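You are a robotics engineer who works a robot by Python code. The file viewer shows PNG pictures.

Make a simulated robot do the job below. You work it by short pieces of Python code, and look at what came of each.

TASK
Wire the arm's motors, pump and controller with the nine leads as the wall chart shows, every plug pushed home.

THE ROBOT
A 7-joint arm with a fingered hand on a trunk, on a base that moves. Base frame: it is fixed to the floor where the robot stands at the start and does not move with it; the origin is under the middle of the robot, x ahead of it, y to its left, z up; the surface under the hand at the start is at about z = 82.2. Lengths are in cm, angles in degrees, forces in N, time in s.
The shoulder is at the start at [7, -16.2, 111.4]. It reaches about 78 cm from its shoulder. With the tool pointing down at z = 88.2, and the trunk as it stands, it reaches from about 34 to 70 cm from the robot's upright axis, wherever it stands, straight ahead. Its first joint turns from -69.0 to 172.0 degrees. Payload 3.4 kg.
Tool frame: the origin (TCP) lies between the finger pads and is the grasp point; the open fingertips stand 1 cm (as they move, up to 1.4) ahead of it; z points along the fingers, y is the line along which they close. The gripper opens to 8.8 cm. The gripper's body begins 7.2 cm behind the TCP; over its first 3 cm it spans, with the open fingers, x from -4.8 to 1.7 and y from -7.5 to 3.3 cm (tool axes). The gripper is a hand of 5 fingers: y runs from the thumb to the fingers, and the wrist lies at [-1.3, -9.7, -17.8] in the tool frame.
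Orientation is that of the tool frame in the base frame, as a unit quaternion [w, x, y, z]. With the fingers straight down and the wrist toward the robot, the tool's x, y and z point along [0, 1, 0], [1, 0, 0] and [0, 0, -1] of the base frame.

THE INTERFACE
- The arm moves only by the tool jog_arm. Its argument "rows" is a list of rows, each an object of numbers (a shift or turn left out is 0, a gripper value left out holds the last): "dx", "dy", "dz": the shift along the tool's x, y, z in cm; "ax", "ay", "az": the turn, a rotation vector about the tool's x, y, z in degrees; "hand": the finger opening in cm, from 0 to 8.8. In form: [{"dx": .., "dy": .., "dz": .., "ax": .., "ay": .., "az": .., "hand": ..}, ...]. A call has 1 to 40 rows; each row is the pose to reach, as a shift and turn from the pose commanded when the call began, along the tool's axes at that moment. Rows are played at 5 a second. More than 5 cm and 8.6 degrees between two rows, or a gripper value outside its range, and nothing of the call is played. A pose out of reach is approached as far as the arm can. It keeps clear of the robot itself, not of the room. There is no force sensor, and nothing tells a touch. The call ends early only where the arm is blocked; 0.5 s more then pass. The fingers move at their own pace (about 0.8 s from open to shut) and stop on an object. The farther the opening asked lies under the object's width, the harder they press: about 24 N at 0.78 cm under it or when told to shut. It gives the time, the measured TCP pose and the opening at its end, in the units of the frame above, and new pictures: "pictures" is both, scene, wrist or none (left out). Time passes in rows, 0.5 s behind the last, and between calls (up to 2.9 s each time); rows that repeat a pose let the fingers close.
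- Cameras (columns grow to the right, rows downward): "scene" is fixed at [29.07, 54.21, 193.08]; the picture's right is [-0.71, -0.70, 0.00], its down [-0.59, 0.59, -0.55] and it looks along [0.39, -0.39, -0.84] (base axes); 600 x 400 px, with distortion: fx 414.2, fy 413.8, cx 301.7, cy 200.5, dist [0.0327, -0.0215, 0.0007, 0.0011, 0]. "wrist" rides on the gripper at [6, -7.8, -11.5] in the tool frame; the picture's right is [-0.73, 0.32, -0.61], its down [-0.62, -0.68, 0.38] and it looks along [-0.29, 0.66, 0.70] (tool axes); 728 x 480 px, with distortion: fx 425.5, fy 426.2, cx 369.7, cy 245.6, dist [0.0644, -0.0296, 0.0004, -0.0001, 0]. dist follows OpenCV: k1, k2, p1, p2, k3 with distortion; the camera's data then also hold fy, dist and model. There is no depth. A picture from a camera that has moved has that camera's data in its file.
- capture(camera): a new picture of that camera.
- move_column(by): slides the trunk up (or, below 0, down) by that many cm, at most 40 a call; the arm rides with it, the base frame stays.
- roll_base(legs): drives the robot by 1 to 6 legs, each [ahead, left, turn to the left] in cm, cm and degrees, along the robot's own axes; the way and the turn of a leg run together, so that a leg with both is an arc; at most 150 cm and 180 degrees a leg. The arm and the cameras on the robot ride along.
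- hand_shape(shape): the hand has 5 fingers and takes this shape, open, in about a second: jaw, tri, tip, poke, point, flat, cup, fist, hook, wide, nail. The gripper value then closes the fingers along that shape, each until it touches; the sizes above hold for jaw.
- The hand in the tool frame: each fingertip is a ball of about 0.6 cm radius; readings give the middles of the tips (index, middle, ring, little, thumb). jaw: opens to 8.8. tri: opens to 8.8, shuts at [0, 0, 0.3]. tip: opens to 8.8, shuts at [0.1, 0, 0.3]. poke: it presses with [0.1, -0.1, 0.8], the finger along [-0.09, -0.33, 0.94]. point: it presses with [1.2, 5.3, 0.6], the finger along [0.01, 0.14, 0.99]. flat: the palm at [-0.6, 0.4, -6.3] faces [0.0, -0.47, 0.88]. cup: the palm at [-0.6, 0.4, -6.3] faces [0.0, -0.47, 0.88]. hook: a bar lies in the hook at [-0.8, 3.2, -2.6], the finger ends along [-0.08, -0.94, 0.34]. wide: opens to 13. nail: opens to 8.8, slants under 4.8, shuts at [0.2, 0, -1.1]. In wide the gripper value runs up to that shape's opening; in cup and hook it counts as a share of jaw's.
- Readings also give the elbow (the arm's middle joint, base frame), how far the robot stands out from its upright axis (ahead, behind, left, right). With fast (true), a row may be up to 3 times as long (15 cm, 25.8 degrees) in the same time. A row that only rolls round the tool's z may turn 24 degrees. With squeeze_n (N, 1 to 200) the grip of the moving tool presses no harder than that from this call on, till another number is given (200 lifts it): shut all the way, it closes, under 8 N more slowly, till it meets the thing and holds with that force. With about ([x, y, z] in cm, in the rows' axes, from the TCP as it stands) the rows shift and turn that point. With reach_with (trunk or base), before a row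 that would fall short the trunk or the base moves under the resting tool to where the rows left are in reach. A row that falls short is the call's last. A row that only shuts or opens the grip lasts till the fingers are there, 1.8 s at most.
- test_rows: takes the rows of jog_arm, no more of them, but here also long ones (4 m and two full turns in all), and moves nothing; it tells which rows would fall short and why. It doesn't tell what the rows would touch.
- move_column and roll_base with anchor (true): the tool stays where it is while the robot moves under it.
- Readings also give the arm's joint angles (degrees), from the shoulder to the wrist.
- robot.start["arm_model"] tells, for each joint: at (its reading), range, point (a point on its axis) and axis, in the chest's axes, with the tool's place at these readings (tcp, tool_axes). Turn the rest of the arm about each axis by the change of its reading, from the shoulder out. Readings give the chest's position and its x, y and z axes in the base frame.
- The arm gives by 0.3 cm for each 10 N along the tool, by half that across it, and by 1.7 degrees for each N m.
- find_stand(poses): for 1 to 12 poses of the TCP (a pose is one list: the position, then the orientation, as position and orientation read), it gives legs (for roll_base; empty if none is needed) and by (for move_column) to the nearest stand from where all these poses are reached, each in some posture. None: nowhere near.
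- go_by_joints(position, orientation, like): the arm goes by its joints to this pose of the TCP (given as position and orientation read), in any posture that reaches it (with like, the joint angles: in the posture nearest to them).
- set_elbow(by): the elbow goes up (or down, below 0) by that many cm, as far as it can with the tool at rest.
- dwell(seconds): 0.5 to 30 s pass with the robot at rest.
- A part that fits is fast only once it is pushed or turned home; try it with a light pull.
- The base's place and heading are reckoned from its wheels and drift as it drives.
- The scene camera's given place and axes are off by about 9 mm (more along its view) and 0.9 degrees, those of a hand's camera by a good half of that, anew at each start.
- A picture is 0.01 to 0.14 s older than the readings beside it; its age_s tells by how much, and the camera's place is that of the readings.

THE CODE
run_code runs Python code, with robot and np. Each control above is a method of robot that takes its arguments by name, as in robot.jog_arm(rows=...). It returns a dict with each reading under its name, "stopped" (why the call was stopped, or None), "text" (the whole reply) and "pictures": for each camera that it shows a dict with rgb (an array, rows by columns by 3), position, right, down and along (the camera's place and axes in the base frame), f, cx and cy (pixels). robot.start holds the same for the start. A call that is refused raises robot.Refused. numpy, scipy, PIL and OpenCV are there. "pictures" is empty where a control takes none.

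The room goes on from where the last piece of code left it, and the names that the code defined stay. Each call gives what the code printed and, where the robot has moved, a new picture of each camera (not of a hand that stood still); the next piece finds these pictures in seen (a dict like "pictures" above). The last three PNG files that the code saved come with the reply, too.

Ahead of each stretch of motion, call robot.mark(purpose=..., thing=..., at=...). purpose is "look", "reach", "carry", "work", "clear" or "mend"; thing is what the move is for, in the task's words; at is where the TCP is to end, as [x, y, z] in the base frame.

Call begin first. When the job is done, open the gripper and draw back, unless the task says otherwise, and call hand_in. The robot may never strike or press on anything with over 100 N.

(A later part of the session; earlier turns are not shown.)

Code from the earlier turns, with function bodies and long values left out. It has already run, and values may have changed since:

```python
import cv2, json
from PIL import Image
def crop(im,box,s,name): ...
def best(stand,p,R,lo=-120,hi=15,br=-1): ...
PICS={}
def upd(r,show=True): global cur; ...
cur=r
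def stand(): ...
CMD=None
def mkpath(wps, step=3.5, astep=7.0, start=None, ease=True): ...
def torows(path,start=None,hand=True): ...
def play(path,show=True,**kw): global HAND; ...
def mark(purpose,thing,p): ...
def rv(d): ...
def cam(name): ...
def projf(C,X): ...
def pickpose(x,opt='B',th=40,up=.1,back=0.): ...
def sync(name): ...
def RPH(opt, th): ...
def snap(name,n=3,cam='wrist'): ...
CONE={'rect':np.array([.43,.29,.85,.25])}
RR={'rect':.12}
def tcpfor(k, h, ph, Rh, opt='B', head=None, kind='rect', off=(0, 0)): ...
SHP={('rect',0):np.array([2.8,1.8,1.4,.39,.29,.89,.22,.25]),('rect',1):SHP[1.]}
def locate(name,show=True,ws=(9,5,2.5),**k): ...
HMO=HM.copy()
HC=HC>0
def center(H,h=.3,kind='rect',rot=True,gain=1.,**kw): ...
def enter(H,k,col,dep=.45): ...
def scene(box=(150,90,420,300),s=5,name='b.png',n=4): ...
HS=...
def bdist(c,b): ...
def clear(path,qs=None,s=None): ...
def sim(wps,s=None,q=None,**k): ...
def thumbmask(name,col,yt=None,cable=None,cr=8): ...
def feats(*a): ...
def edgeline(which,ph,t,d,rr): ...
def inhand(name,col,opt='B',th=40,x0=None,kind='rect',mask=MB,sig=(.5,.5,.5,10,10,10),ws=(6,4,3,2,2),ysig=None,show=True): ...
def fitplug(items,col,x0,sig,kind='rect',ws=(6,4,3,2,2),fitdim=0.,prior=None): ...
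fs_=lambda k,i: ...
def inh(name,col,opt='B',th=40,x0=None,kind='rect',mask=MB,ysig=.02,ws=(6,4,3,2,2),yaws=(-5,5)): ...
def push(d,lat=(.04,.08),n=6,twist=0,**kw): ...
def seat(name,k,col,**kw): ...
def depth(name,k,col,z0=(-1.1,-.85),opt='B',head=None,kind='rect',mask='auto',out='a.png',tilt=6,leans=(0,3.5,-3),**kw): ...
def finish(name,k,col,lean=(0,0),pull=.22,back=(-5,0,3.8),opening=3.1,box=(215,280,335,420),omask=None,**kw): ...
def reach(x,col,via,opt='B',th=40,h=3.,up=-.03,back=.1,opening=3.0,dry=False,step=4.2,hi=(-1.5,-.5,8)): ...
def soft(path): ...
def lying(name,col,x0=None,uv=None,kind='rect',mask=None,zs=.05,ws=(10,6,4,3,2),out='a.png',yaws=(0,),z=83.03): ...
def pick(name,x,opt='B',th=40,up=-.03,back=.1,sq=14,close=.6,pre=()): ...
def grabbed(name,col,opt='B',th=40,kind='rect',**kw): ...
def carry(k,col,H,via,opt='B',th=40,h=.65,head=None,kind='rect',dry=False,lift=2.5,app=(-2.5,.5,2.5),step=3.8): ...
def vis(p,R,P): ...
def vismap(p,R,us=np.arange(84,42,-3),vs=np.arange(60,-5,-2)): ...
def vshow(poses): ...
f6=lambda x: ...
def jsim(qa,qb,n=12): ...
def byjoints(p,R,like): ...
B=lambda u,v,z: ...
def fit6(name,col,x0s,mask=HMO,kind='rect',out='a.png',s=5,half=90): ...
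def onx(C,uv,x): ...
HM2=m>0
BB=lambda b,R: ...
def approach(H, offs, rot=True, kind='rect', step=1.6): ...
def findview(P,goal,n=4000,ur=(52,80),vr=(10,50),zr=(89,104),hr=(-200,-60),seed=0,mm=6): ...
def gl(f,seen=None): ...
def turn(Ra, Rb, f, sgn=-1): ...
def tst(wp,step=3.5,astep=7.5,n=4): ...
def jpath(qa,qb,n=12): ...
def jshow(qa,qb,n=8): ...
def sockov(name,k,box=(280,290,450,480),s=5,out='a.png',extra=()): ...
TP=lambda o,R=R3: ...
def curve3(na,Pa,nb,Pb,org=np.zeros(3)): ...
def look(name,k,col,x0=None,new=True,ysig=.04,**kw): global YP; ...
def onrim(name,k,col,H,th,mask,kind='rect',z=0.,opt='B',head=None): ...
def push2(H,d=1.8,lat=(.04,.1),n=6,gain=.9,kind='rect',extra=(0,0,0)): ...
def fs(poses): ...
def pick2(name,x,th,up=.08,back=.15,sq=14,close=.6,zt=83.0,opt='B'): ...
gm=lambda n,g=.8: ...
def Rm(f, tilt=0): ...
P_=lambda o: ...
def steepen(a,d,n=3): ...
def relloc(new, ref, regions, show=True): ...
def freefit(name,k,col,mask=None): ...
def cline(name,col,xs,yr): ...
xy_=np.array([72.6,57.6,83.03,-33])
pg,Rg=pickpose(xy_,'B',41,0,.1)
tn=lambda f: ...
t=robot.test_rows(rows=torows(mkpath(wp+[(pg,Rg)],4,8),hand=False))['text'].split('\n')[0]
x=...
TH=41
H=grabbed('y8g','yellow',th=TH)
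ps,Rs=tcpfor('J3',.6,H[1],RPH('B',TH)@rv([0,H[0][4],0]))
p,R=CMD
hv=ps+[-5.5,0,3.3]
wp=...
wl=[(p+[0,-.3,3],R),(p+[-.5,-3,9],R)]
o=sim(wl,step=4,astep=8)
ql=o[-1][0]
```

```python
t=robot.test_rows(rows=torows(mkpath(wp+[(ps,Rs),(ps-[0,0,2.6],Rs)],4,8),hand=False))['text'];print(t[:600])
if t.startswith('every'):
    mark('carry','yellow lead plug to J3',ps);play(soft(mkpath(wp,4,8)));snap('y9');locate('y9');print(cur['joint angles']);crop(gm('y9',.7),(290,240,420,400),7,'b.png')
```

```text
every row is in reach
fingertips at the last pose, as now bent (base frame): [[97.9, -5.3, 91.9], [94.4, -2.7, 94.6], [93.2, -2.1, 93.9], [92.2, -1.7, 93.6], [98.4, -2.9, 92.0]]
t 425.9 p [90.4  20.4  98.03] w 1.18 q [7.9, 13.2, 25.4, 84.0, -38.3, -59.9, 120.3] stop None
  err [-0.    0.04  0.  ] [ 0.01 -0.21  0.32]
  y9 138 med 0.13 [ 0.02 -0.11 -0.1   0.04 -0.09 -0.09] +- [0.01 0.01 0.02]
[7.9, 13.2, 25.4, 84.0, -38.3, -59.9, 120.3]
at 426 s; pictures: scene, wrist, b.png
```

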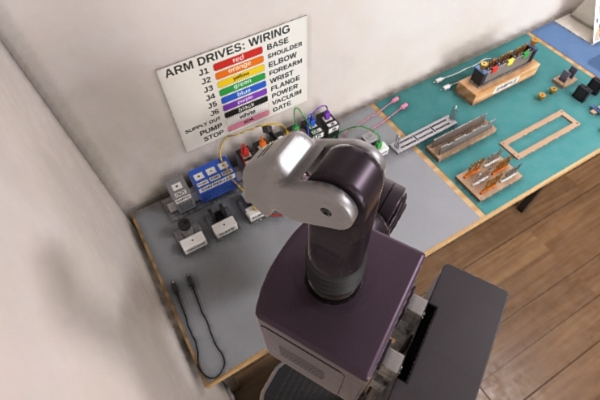

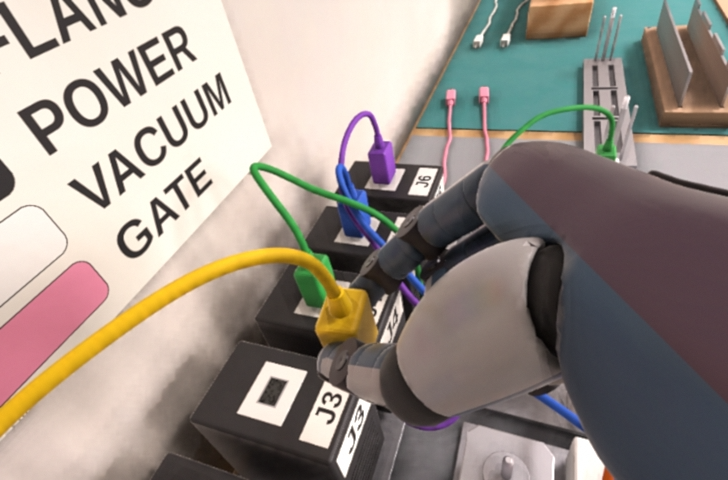

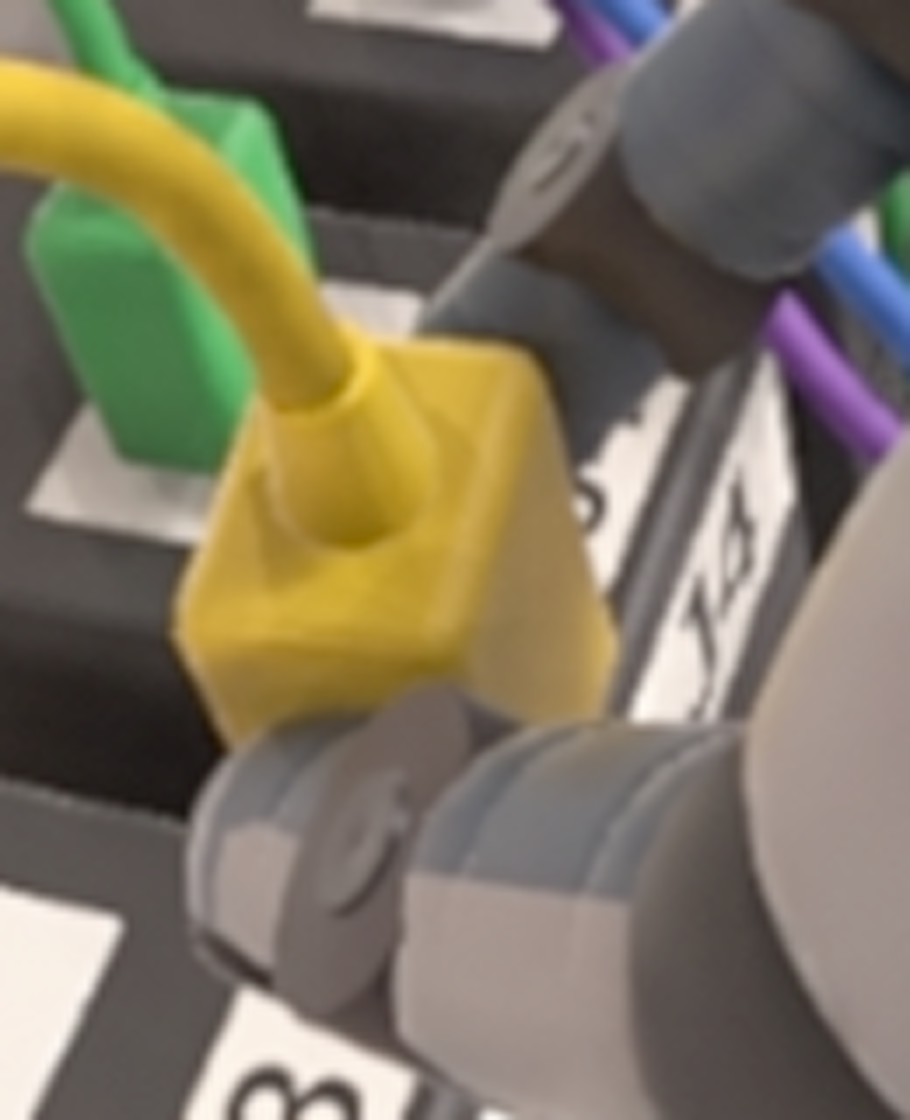

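```python
H=look('y9','J3','yellow',H[0]+[0,0,-.1,0,-2,0],th=TH,g=1.,new=False);print(PICS['y9']['tips'][[0,4]])
H2=H[:4]+(H[4]*[.5,1,.5],)
approach(H2,[(-2,0,1.7),(0,0,.5)],rot=True);snap('y10');locate('y10');crop(gm('y10',.7),(290,240,420,400),7,'b.png')
H=look('y10','J3','yellow',H[0],th=TH,g=1.,new=False);print(cur['joint angles'],PICS['y10']['tips'][[0,4]])
```

```text
y9 inhand [ 0.06 -0.05 -0.27 -4.65  0.67  4.8 ] (122, 0.29) starts [(4.7, 121, 0.293), (4.7, 121, 0.293), (4.8, 122, 0.29)]
  tip-socket [-5.23 -0.25  4.  ] tilt [-4.73 -0.23  4.92]
  yt 343 tcp-cmd [ 0.09 -0.09 -0.05] fingers [-5.28 -1.3   6.94] [-5.38  1.24  6.63] chest [0.0007, -0.0017]
[[ 0.46  1.2   0.2 ]
 [ 0.14 -1.33  0.31]]
t 427.7 p [95.67 20.65 94.47] w 1.17 q [20.8, 16.5, 24.3, 58.5, -44.9, -51.4, 131.0] stop None
  err [ 0.03  0.14 -0.07] [ 0.09 -0.19  0.34]
  y10 54 med 0.16 [ 0.06 -0.1   0.03  0.04  0.01 -0.02] +- [0.01 0.01 0.02]
y10 inhand [ 0.05  0.02 -0.31  3.86  4.66 -4.92] (122, 0.341) starts [(-4.9, 122, 0.341), (-5.0, 122, 0.36), (-4.8, 122, 0.342)]
  tip-socket [0.2  0.41 0.57] tilt [ 7.24 -3.95 -6.15]
  yt 338 tcp-cmd [ 0.07 -0.02 -0.02] fingers [-0.33 -1.11  3.  ] [0.1  1.17 3.62] chest [0.001, -0.0017]
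[20.8, 16.5, 24.3, 58.5, -44.9, -51.4, 131.0] [[-0.01  1.25  0.32]
 [ 0.59 -1.08  0.2 ]]
at 428 s; pictures: scene, wrist, b.png, a.png
```

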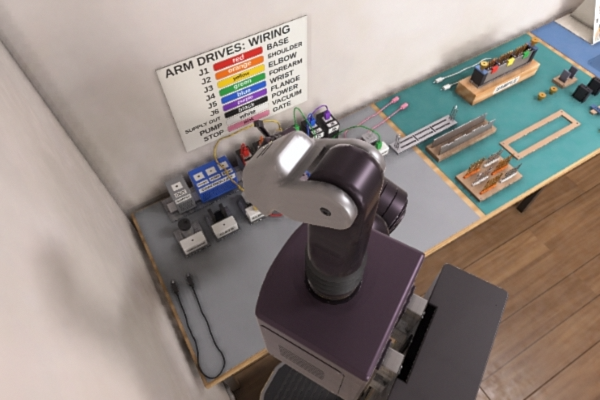

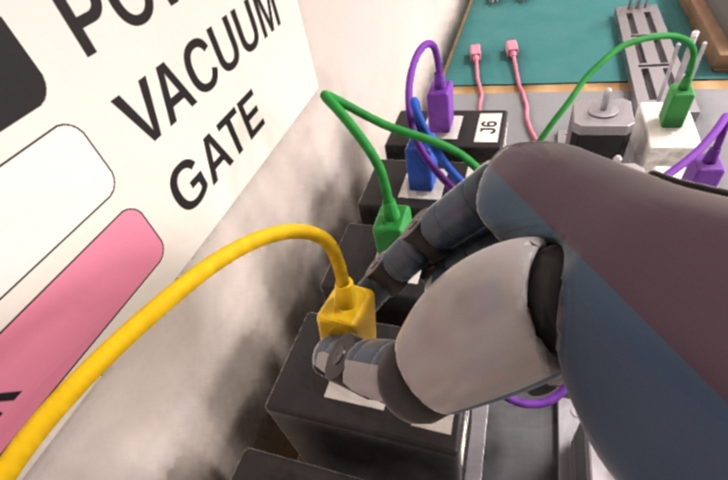

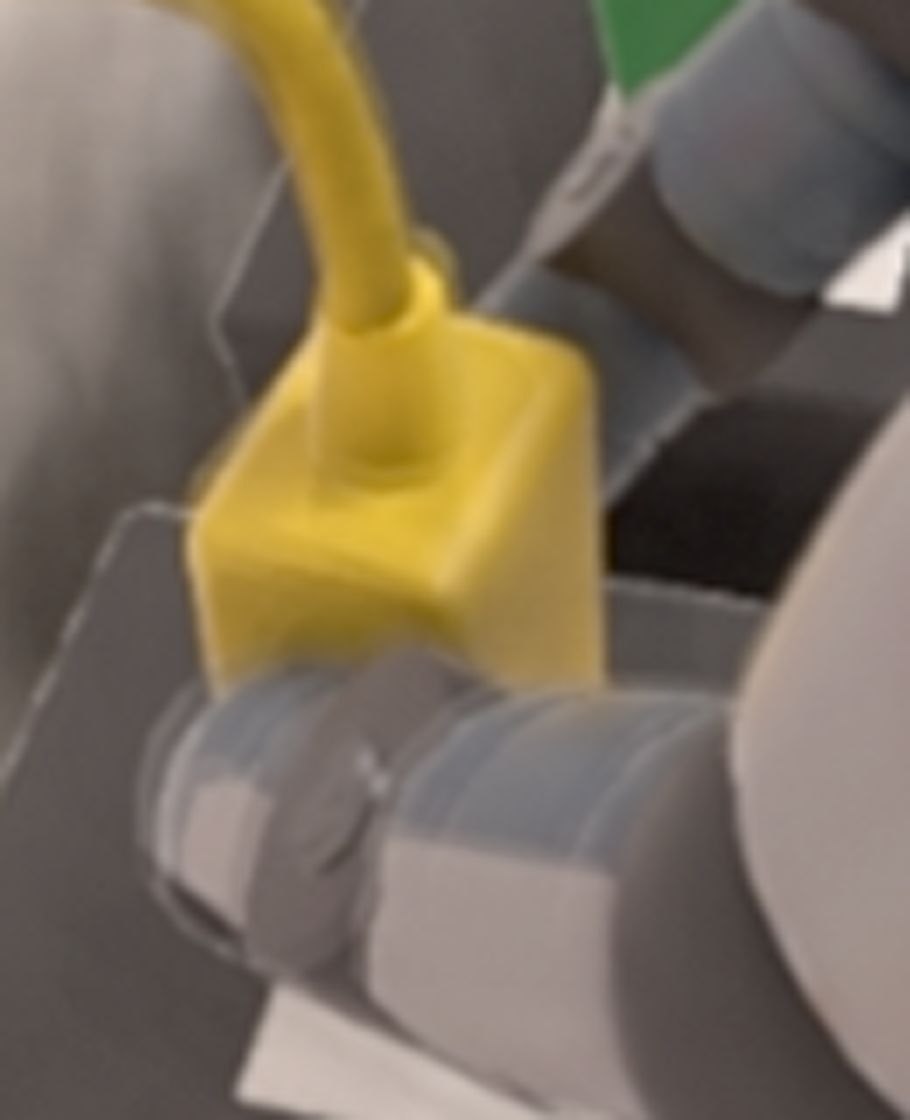

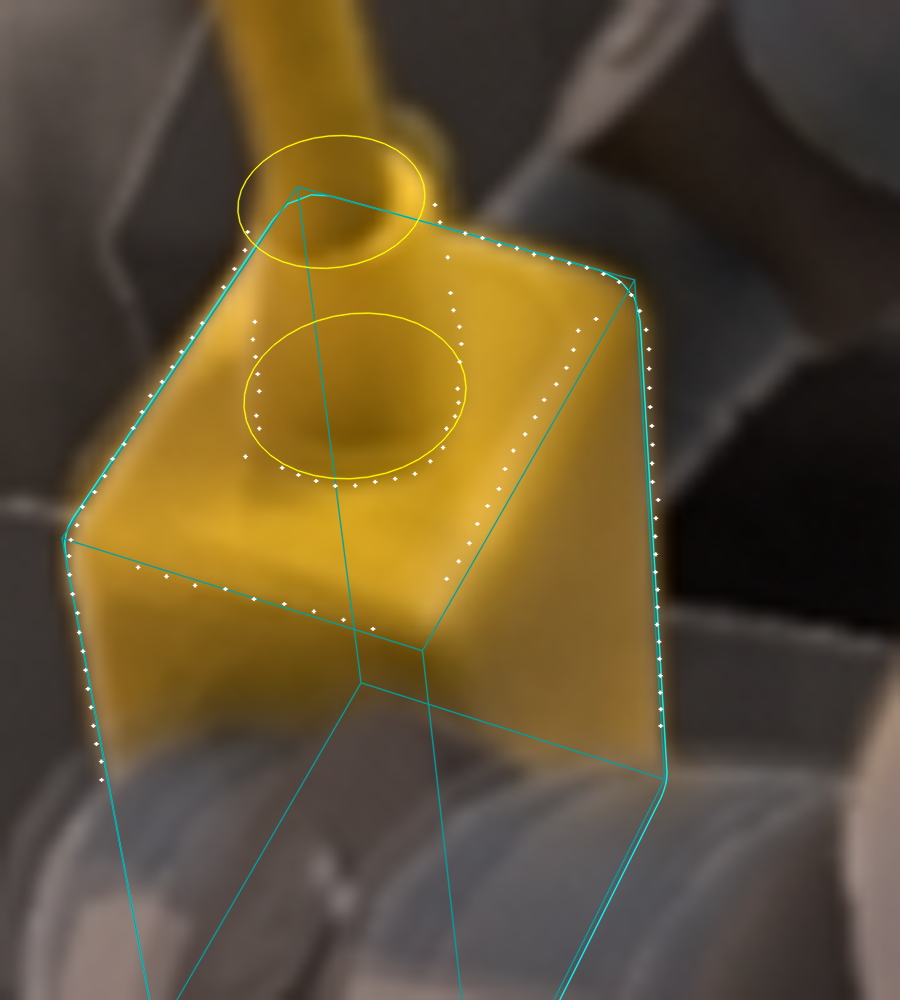

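```python
ims=[]
for i in range(6):
    r=robot.capture(camera='wrist');ims.append(cv2.resize(r['pictures']['wrist']['rgb'][255:390,300:410],None,fx=3,fy=3,interpolation=cv2.INTER_CUBIC));print(r.get('clock'),r.get('fingertips',[None]*5)[0],r.get('fingertips',[None]*5)[4],r['pictures']['wrist'].get('age_s'))
Image.fromarray(np.concatenate([np.concatenate(ims[:3],1),np.concatenate(ims[3:],1)],0)).save('a.png');print(r['text'][:500])
```

```text
None None None 0.094
None None None 0.094
None None None 0.094
None None None 0.094
None None None 0.094
None None None 0.094
taken
at 428 s; pictures: a.png
```

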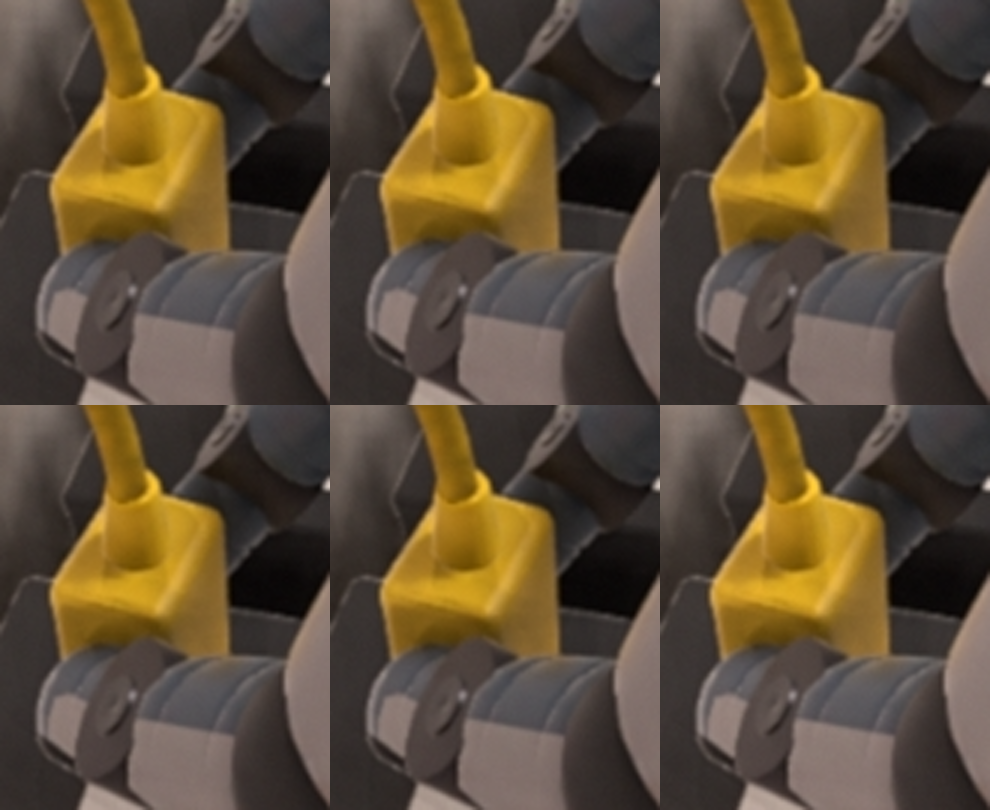

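```python
H=look('y11','J3','yellow',H[0],th=TH,g=1.);print(PICS['y11']['tips'])
p,R=PICS['y11']['fit'];print([(n,(p+R@np.array(x)).round(1),r) for n,x,r in HS])
```

```text
y11 54 med 0.16 [ 0.06 -0.1   0.03  0.04  0.01 -0.02] +- [0.01 0.01 0.02]
y11 inhand [ 0.07  0.02 -0.31  3.78  4.58 -5.01] (121, 0.247) starts [(-5.1, 121, 0.248), (-5.1, 121, 0.248), (-5.0, 121, 0.247)]
  tip-socket [0.19 0.41 0.55] tilt [ 7.34 -3.87 -6.06]
  yt 338 tcp-cmd [ 0.06 -0.02 -0.02] fingers [-0.33 -1.12  3.  ] [0.1  1.17 3.62] chest [0.001, -0.0017]
[[-0.01  1.25  0.32]
 [-0.72 -0.19 -4.9 ]
 [-2.14 -0.35 -5.49]
 [-3.07 -0.46 -5.89]
 [ 0.59 -1.08  0.2 ]]
[('cam', array([ 91.3,  28.7, 107.9]), 2.1), ('wrist', array([ 82.1,  30.4, 105.8]), 4.6), ('cuff', array([ 85.3,  27. , 102.6]), 3.8), ('heel', array([86.9, 23.8, 98.9]), 2.2), ('heel2', array([87.6, 19. , 96.8]), 1.4), ('lit', array([89.8, 17.8, 94.3]), 0.9), ('ring', array([91.4, 17.7, 94.8]), 0.9), ('mid', array([92.8, 17.6, 95.5]), 0.9), ('idx', array([93.7, 17.3, 96.8]), 1.0), ('imcp', array([90.9, 18.3, 99.7]), 1.4), ('thb', array([92.3, 23.7, 98.1]), 1.9), ('thb2', array([94.2, 22.9, 96.1]), 1.0)]
at 428 s; pictures: a.png
```

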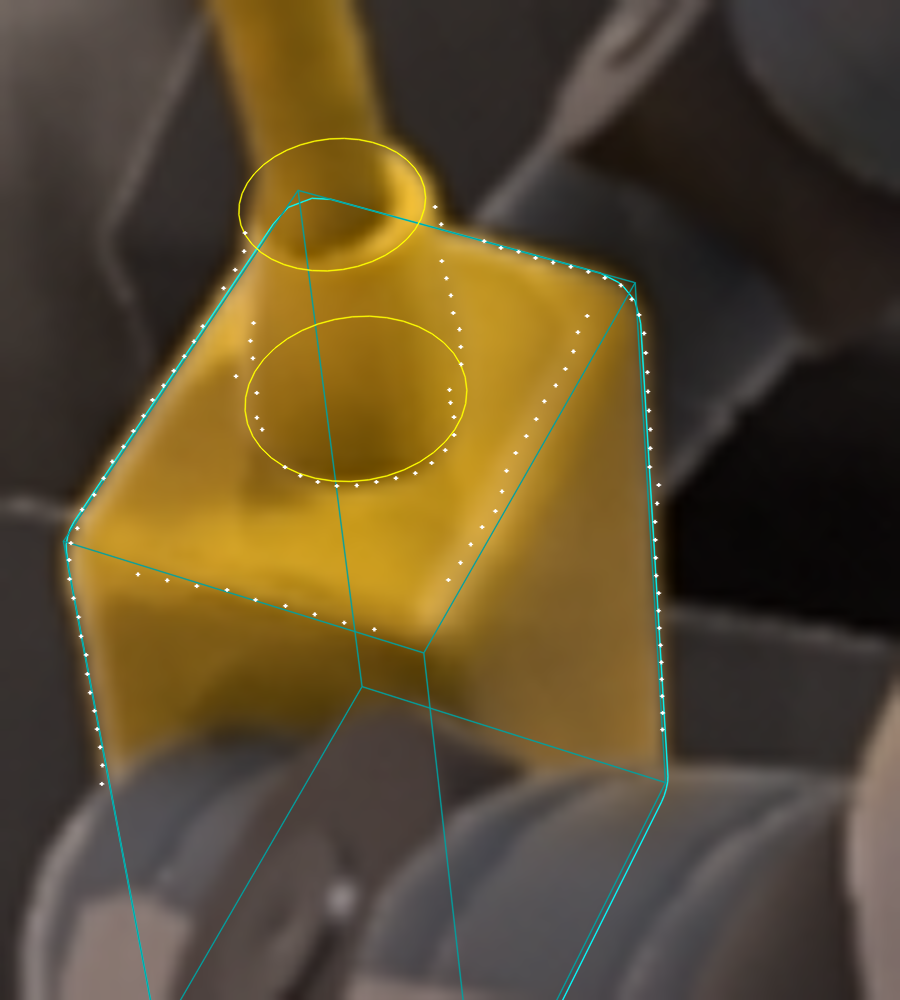

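```python
for i in range(3):
    r=upd(robot.dwell(seconds=.5),False);print(r['clock'],r['fingertips'][0],r['fingertips'][4],r['gripper_width'])
H=look('y12','J3','yellow',H[0],th=TH,g=1.)
```

```text
428.6 [0.19, 1.19, 0.35] [0.3, -1.23, 0.29] 1.19
429.1 [0.19, 1.19, 0.35] [-0.08, -1.15, 0.33] 1.18
429.7 [0.19, 1.19, 0.35] [-0.01, -1.23, 0.21] 1.26
  y12 55 med 0.16 [ 0.06 -0.1   0.03  0.04  0.   -0.02] +- [0.01 0.01 0.02]
y12 inhand [ 0.18 -0.02 -0.14 -5.65  2.43  5.46] (119, 0.177) starts [(5.4, 118, 0.186), (5.5, 119, 0.177), (5.5, 119, 0.183)]
  tip-socket [-0.09  0.02  0.41] tilt [-2.99 -1.57  3.49]
  yt 345 tcp-cmd [ 0.06 -0.03 -0.02] fingers [-0.18 -1.07  3.12] [-0.29  1.35  3.17] chest [0.001, -0.0017]
at 430 s; pictures: scene, wrist, a.png
```

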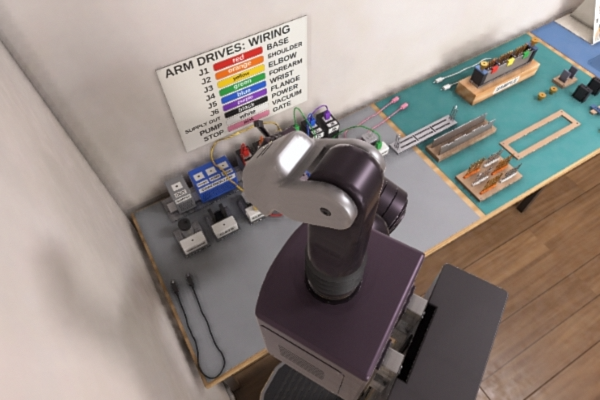

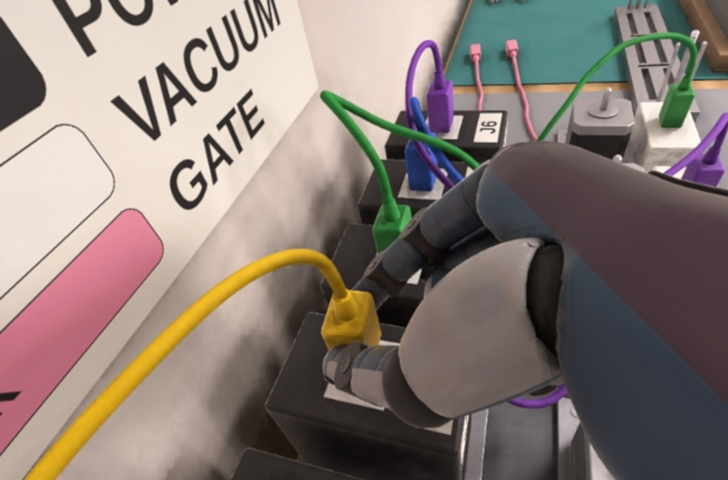

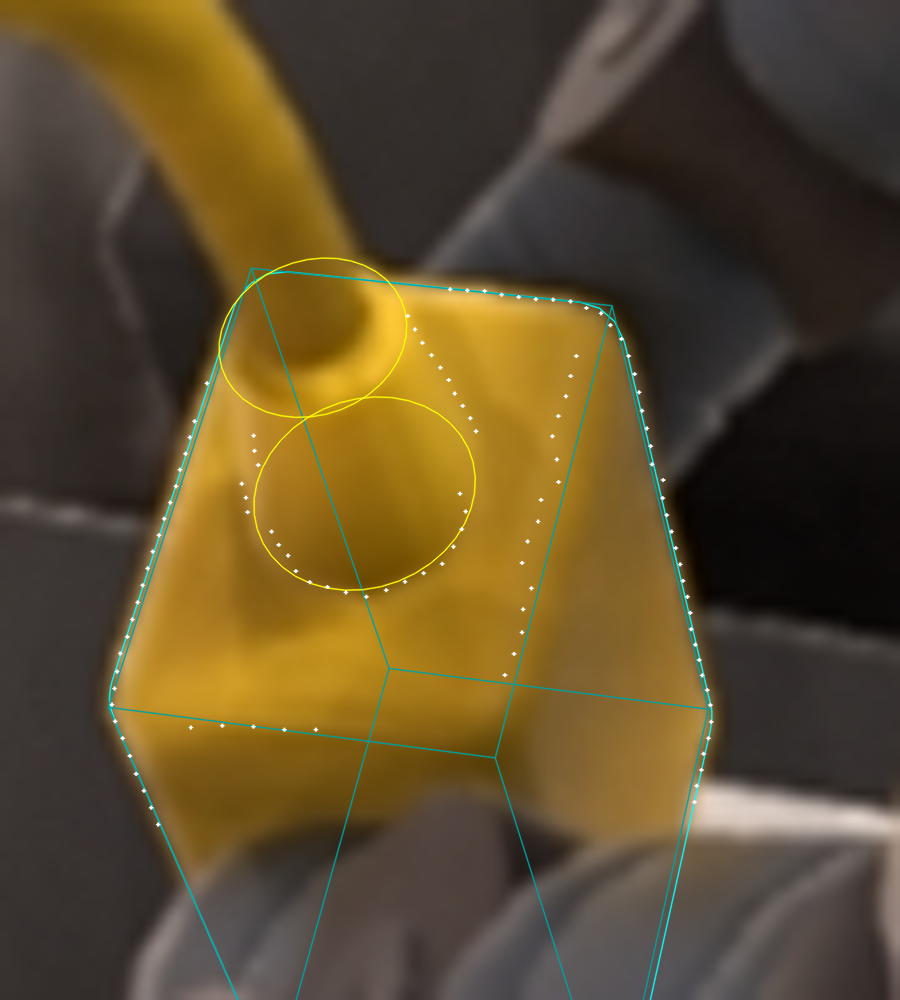

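```python
T0_=np.array(cur['fingertips']);H2=H[:4]+(H[4]*[.7,1,.7],)
center(H2,.36,rot=True,gain=1.,n=2);T1_=np.array(cur['fingertips']);print(T1_[[0,4]])
H=look('y13','J3','yellow',H[0],th=TH,g=1.);FREE=PICS['y13']['fit'][0]-CMD[0]
if np.abs(T1_-T0_)[[0,4]].max()<.15 and np.abs(H[3][:2]).max()<.2 and np.abs(H[4]).max()<2.8:
    enter(H,'J3','yellow',dep=.5);H=look('y14','J3','yellow',H[0],th=TH,g=1.);print(PICS['y14']['fit'][0]-CMD[0]-FREE,np.array(cur['fingertips'])[[0,4]])
```

```text
t 430.5 p [95.89 20.38 94.54] w 1.27 q [23.3, 16.7, 25.5, 56.7, -43.5, -54.0, 130.1] stop None
  err [ 0.07 -0.03  0.04] [ 0.34  0.03 -0.02]
[[ 0.19  1.19  0.35]
 [-0.01 -1.23  0.21]]
  y13 61 med 0.17 [ 0.02 -0.05  0.02  0.09 -0.06  0.1 ] +- [0.01 0.01 0.02]
y13 inhand [ 0.17 -0.   -0.19 -4.01  2.7   3.94] (117, 0.214) starts [(3.9, 117, 0.228), (3.7, 117, 0.226), (3.9, 117, 0.214)]
  tip-socket [0.11 0.01 0.38] tilt [ 0.88 -0.16 -0.85]
  yt 344 tcp-cmd [ 0.11 -0.07 -0.01] fingers [-0.01 -1.23  3.04] [-0.    1.2   3.19] chest [0.0011, -0.0018]
t 431.7 p [95.65 20.45 93.74] w 1.33 q [23.3, 16.7, 25.3, 54.9, -44.7, -52.7, 131.9] stop None
  err [-0.05  0.06  0.12] [ 0.05 -0.24 -0.17]
  y14 62 med 0.12 [ 0.13 -0.11  0.04  0.08 -0.02  0.04] +- [0.01 0.01 0.02]
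y14 inhand [ 0.03 -0.01 -0.25 -1.84  2.82  1.57] (122, 0.251) starts [(1.5, 122, 0.261), (1.5, 122, 0.262), (1.6, 122, 0.251)]
  tip-socket [ 0.02 -0.   -0.09] tilt [ 2.89 -0.48 -3.23]
  yt 342 tcp-cmd [ 0.05 -0.15  0.26] fingers [-0.2  -1.32  2.43] [0.01 1.04 2.86] chest [0.0001, -0.0016]
[-0.07 -0.08  0.27] [[ 0.19  1.19  0.35]
 [ 0.34 -1.2   0.15]]
at 432 s; pictures: scene, wrist, a.png
```

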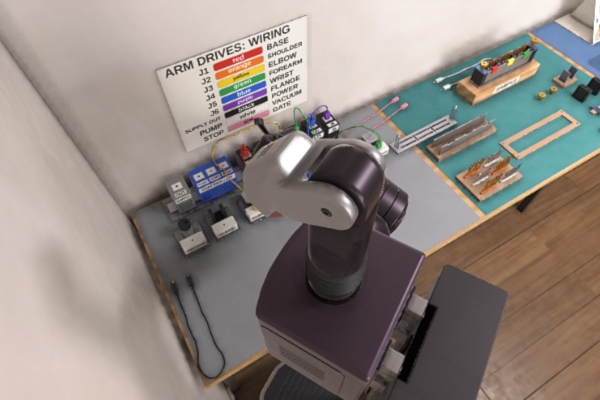

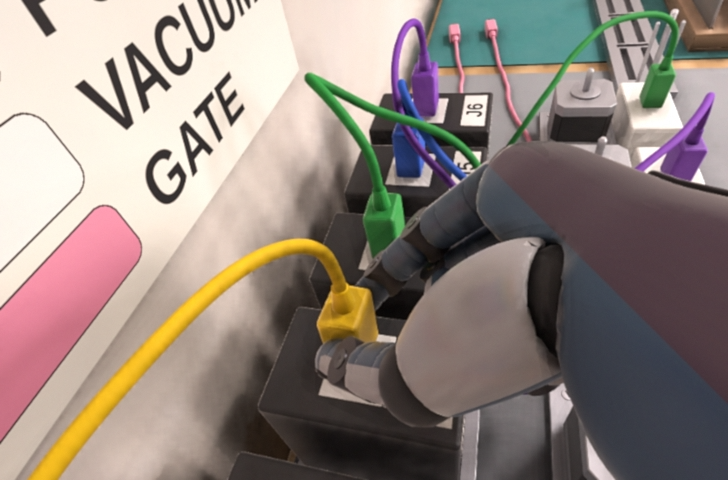

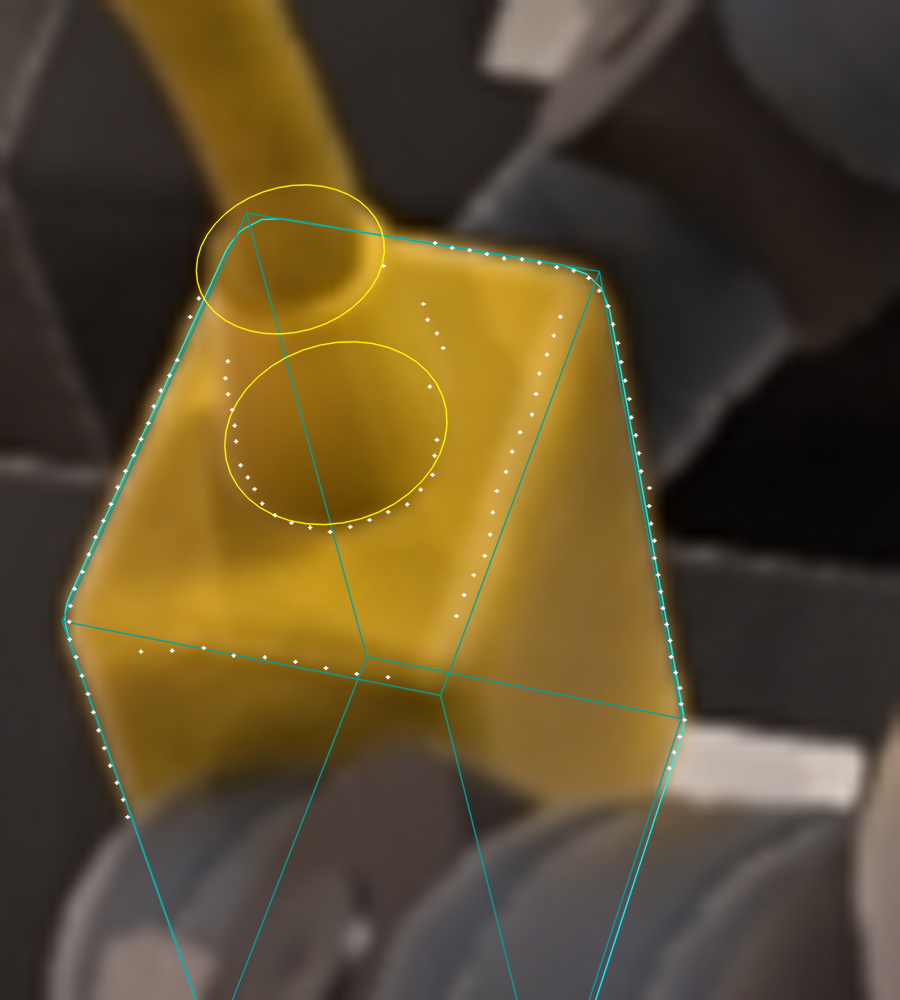

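```python
push2(H,.5,lat=(.1,.05),n=3)
H=look('y15','J3','yellow',H[0],th=TH,g=1.);print(PICS['y15']['fit'][0]-CMD[0]-FREE,np.array(cur['fingertips'])[[0,4]])
if H[3][2]<-.3:
    push2(H,1.35,lat=(.04,.08),n=5,gain=.7);seat('y16','J3','yellow',z0=(-1.1,-.85,-.6),g=1.)
```

```text
t 432.5 p [95.68 20.29 93.42] w 1.13 q [22.5, 17.3, 24.0, 53.9, -45.9, -50.3, 131.9] stop None
  err [-0.1  -0.23  0.3 ] [ 0.28 -0.58 -0.14]
  y15 60 med 0.15 [ 0.05 -0.01  0.12  0.06  0.02 -0.  ] +- [0.01 0.01 0.02]
y15 inhand [ 0.02 -0.03 -0.18  0.01  2.59 -1.8 ] (119, 0.218) starts [(-1.6, 119, 0.231), (-1.8, 119, 0.218), (-1.5, 119, 0.224)]
  tip-socket [-0.04  0.08 -0.38] tilt [ 3.82 -0.23 -2.26]
  yt 340 tcp-cmd [ 0.   -0.27  0.45] fingers [-0.31 -1.26  2.09] [-0.07  1.09  2.37] chest [0.0, -0.0015]
[-0.11 -0.2   0.46] [[-0.01  1.16  0.26]
 [ 0.21 -1.21  0.21]]
t 433.8 p [95.77 20.44 92.67] w 1.18 q [23.5, 17.8, 22.0, 48.8, -50.7, -47.9, 136.0] stop None
  err [-0.07 -0.31  0.89] [-0.13 -0.73 -0.01]
  y16 52 med 0.14 [ 0.1  -0.02 -0.    0.05  0.03 -0.05] +- [0.01 0.02 0.03]
  load [-0.13 -0.25  0.96] fingers [-0.14 -1.05  1.35] [-0.03  1.2   1.49] chest [-0.0021, -0.0005]
y16 J3 seated [ 0.    0.   -1.1  -0.19  0.52 -1.34] (125, 0.334) [(-1.1, 125, 0.334), (-1.12, 124, 0.349), (-1.09, 124, 0.343), (-1.1, 125, 0.356), (-1.12, 124, 0.351), (-1.09, 124, 0.344), (-0.49, 63, 0.425), (-0.59, 61, 0.445), (-1.09, 124, 0.341)]
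at 434 s; pictures: scene, wrist, a.png
```

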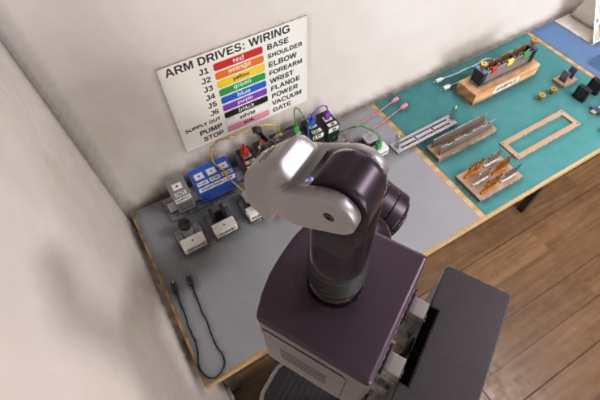

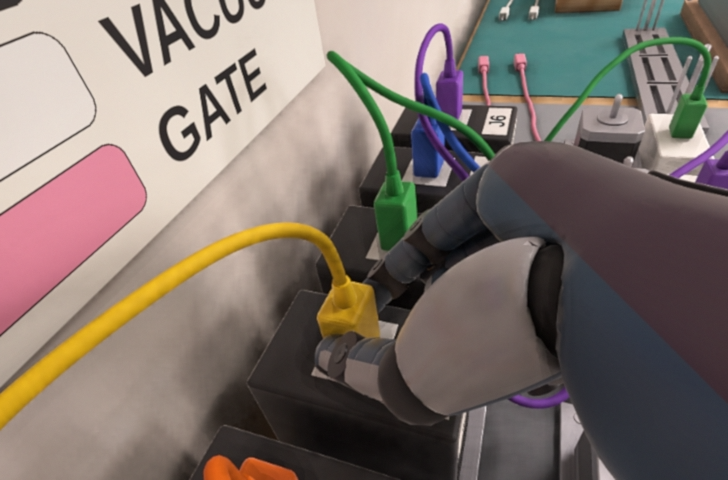

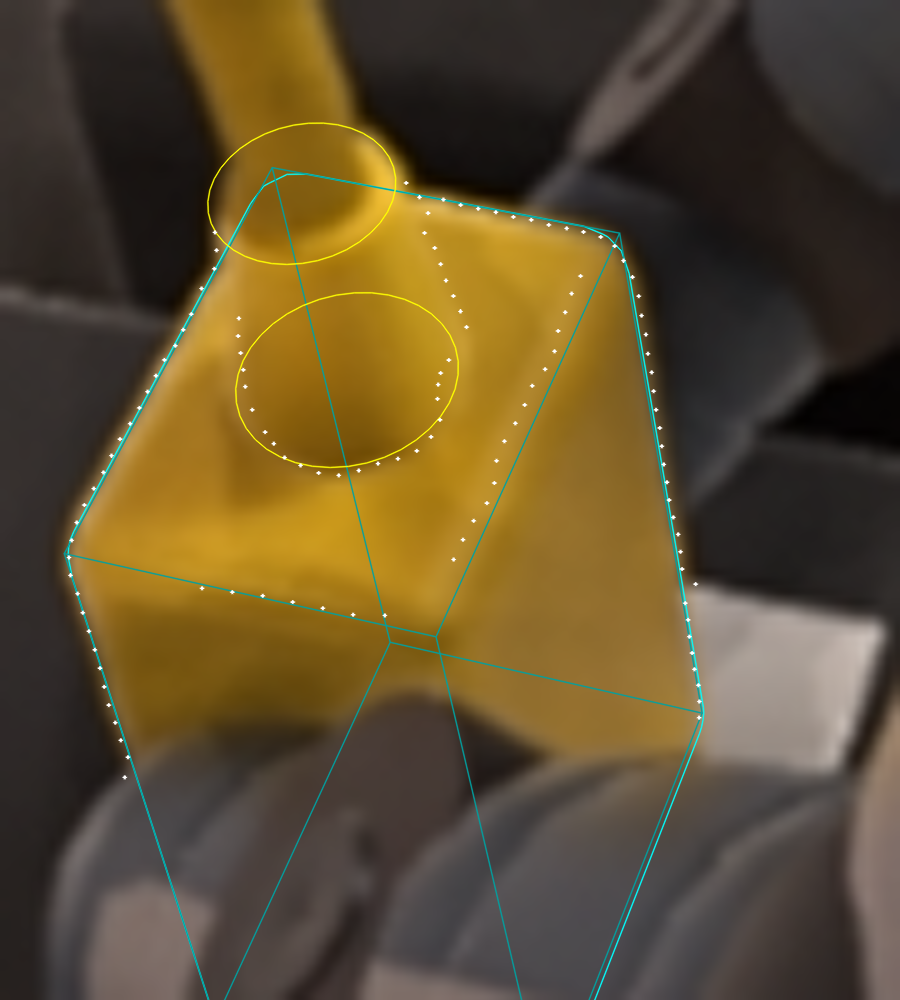

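```python
finish('y16','J3','yellow',lean=(0,.05),pull=.35,g=1.,back=(-5,0,4.))
for n in('y16z',):
    depth(n,'J4','green',z0=(-1.1,-.9),mask=HMO,box=(280,200,380,310),s=9,leans=(0,3),g=1.,out='b.png');freefit(n,'J4','green');freefit(n,'J3','yellow');depth(n,'J6','purple',z0=(-1.1,-.9),mask=HMO,leans=(0,3),out=None)
for n in('y16','y14'): depth(n,'J4','green',z0=(-1.1,-.9),mask=HC,leans=(0,3),out=None)
```

```text
t 434.7 p [95.85 20.49 92.99] w 1.16 q [22.2, 17.2, 22.9, 53.1, -48.0, -49.9, 132.0] stop None
  err [ 0.14 -0.05 -0.24] [ 0.26  0.19 -0.3 ]
  pull [ 0.02  0.02 -0.23]
t 436.9 p [90.51 20.39 97.31] w 3.22 q [9.5, 13.7, 24.8, 81.9, -38.6, -62.1, 119.3] stop None
  err [-0.2  -0.16  0.08] [ 0.46 -0.04 -0.11]
  y16z 88 med 0.11 [-0.01 -0.08  0.02  0.03 -0.05  0.06] +- [0.02 0.01 0.03]
  load [-0.31 -0.21  0.2 ] fingers [-5.44 -2.33  5.96] [-5.39  2.16  6.  ] chest [0.0005, -0.0017]
y16z J3 seated [ 0.01  0.01 -1.07 -1.06 -0.29 -0.4 ] (173, 0.142) [(-1.07, 173, 0.146), (-1.07, 173, 0.147), (-1.07, 173, 0.142), (-1.07, 173, 0.152)]
y16z J4 seated [ 0.    0.01 -1.02 -0.94  0.41 -0.34] (155, 0.214) [(-1.02, 155, 0.214), (-1.04, 155, 0.217), (-1.02, 155, 0.215), (-1.04, 155, 0.216)]
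y16z J4 [-0.02  0.09  0.14 -0.98  0.14 -0.4 ] (154, 0.19) ray [ 0.41 -0.58 -0.71]
y16z J3 [ 0.    0.05  0.03 -0.86 -0.38 -0.71] (174, 0.148) ray [ 0.47 -0.37 -0.8 ]
y16z J6 seated [ 0.01  0.   -1.08 -1.38  0.95 -0.32] (150, 0.16) [(-1.08, 150, 0.166), (-1.11, 149, 0.203), (-1.08, 150, 0.16), (-1.11, 150, 0.186)]
y16 J4 seated [ 0.    0.   -1.04 -0.93  1.22 -0.16] (143, 0.291) [(-1.04, 143, 0.299), (-1.07, 141, 0.343), (-1.04, 143, 0.291), (-1.06, 139, 0.307)]
y14 J4 seated [ 0.    0.   -1.02 -1.1   1.24  0.16] (137, 0.238) [(-1.02, 137, 0.238), (-1.05, 137, 0.298), (-1.02, 137, 0.242), (-1.05, 137, 0.277)]
at 437 s; pictures: scene, wrist, a.png, b.png
```

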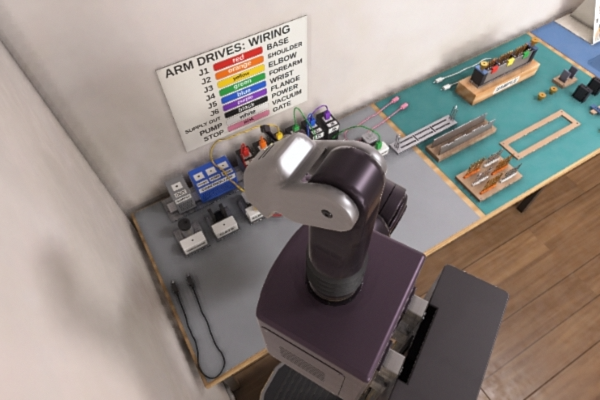

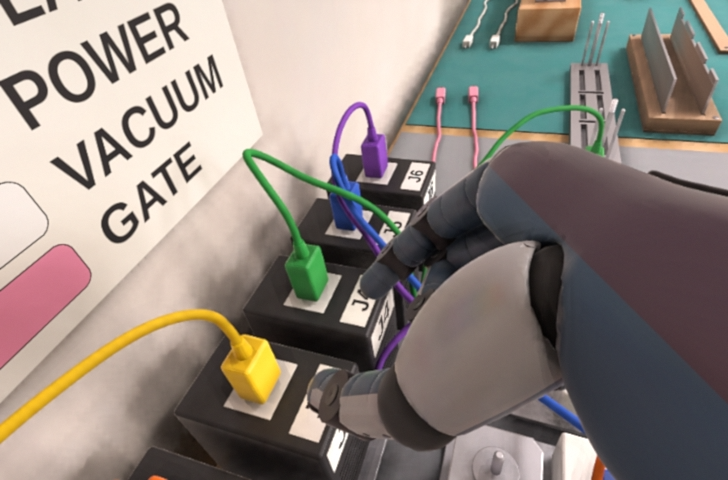

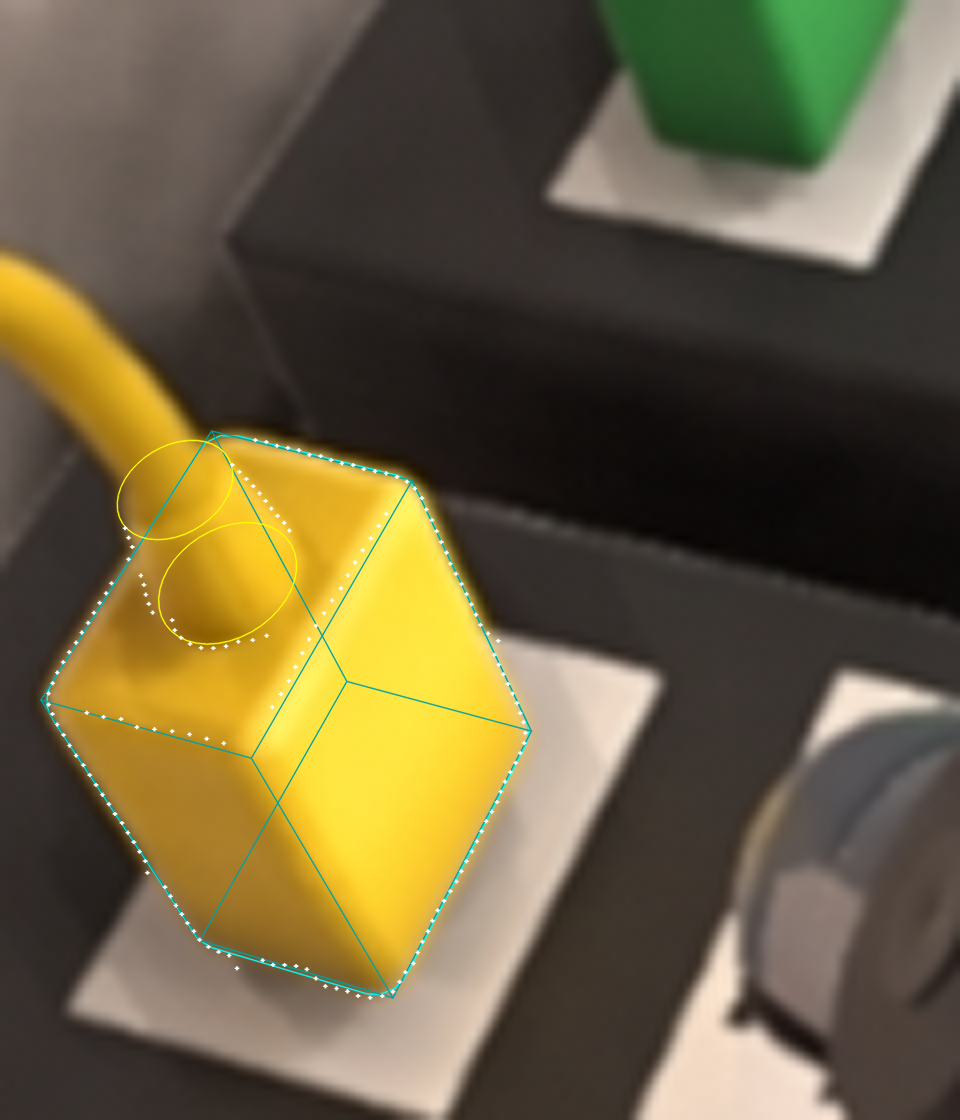

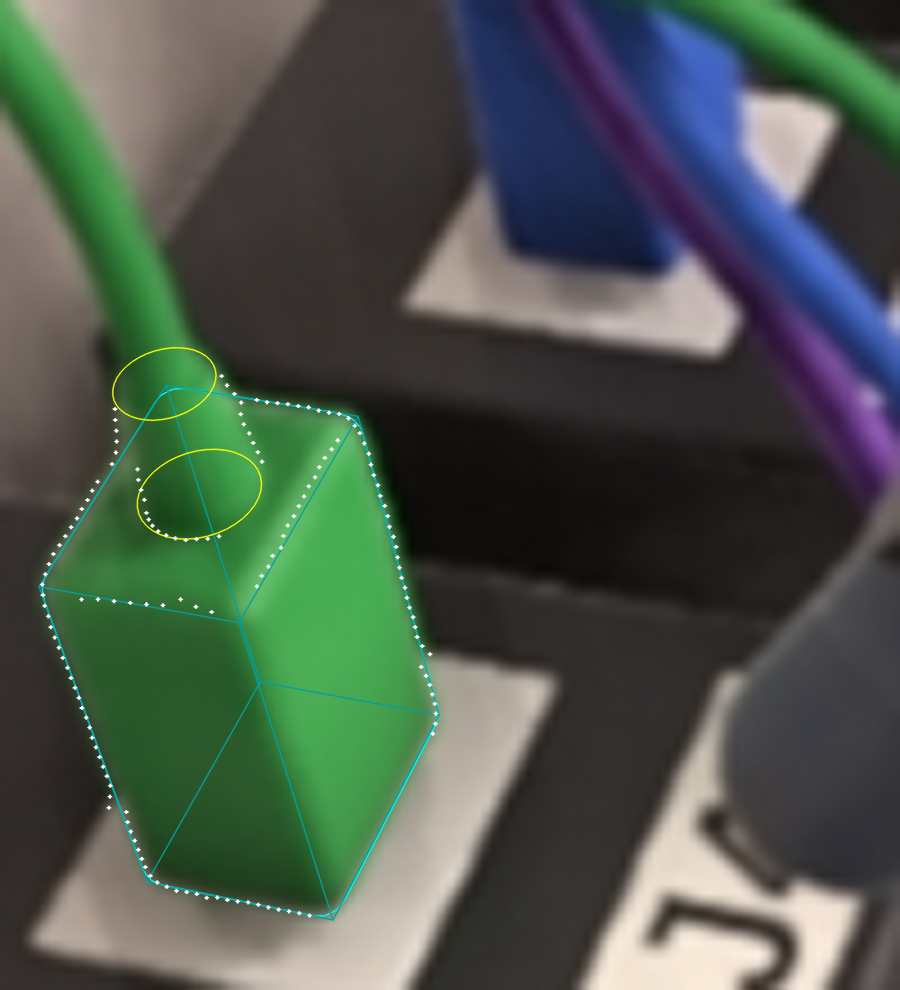

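```python
ims=[]
for n in('y8','y8g','y1','y1g','d7g','d7'):
    C=cam(n);u,v=projf(C,np.array([[70.9,64.3,82.9]]))[0].astype(int);u0,v0=max(0,u-50),max(0,v-50)
    ims.append(cv2.resize(gm(n,.5)[v0:v0+100,u0:u0+100],None,fx=5,fy=5,interpolation=cv2.INTER_CUBIC));print(n,u0,v0)
Image.fromarray(np.concatenate([np.concatenate(ims[:3],1),np.concatenate(ims[3:],1)],0)).save('a.png')
print(SHP,CONE,RR)
```

```text
y8 248 80
y8g 314 74
y1 312 51
y1g 371 48
d7g 406 107
d7 363 99
{('rect', 0): array([2.79, 1.8 , 1.38, 0.36, 0.29, 0.89, 0.22, 0.18]), ('rect', 1): array([2.76, 1.77, 1.37, 0.39, 0.29, 0.89, 0.22, 0.2 ])} {'rect': array([0.36, 0.29, 0.89, 0.22])} {'rect': np.float64(0.18)}
at 437 s; pictures: a.png
```

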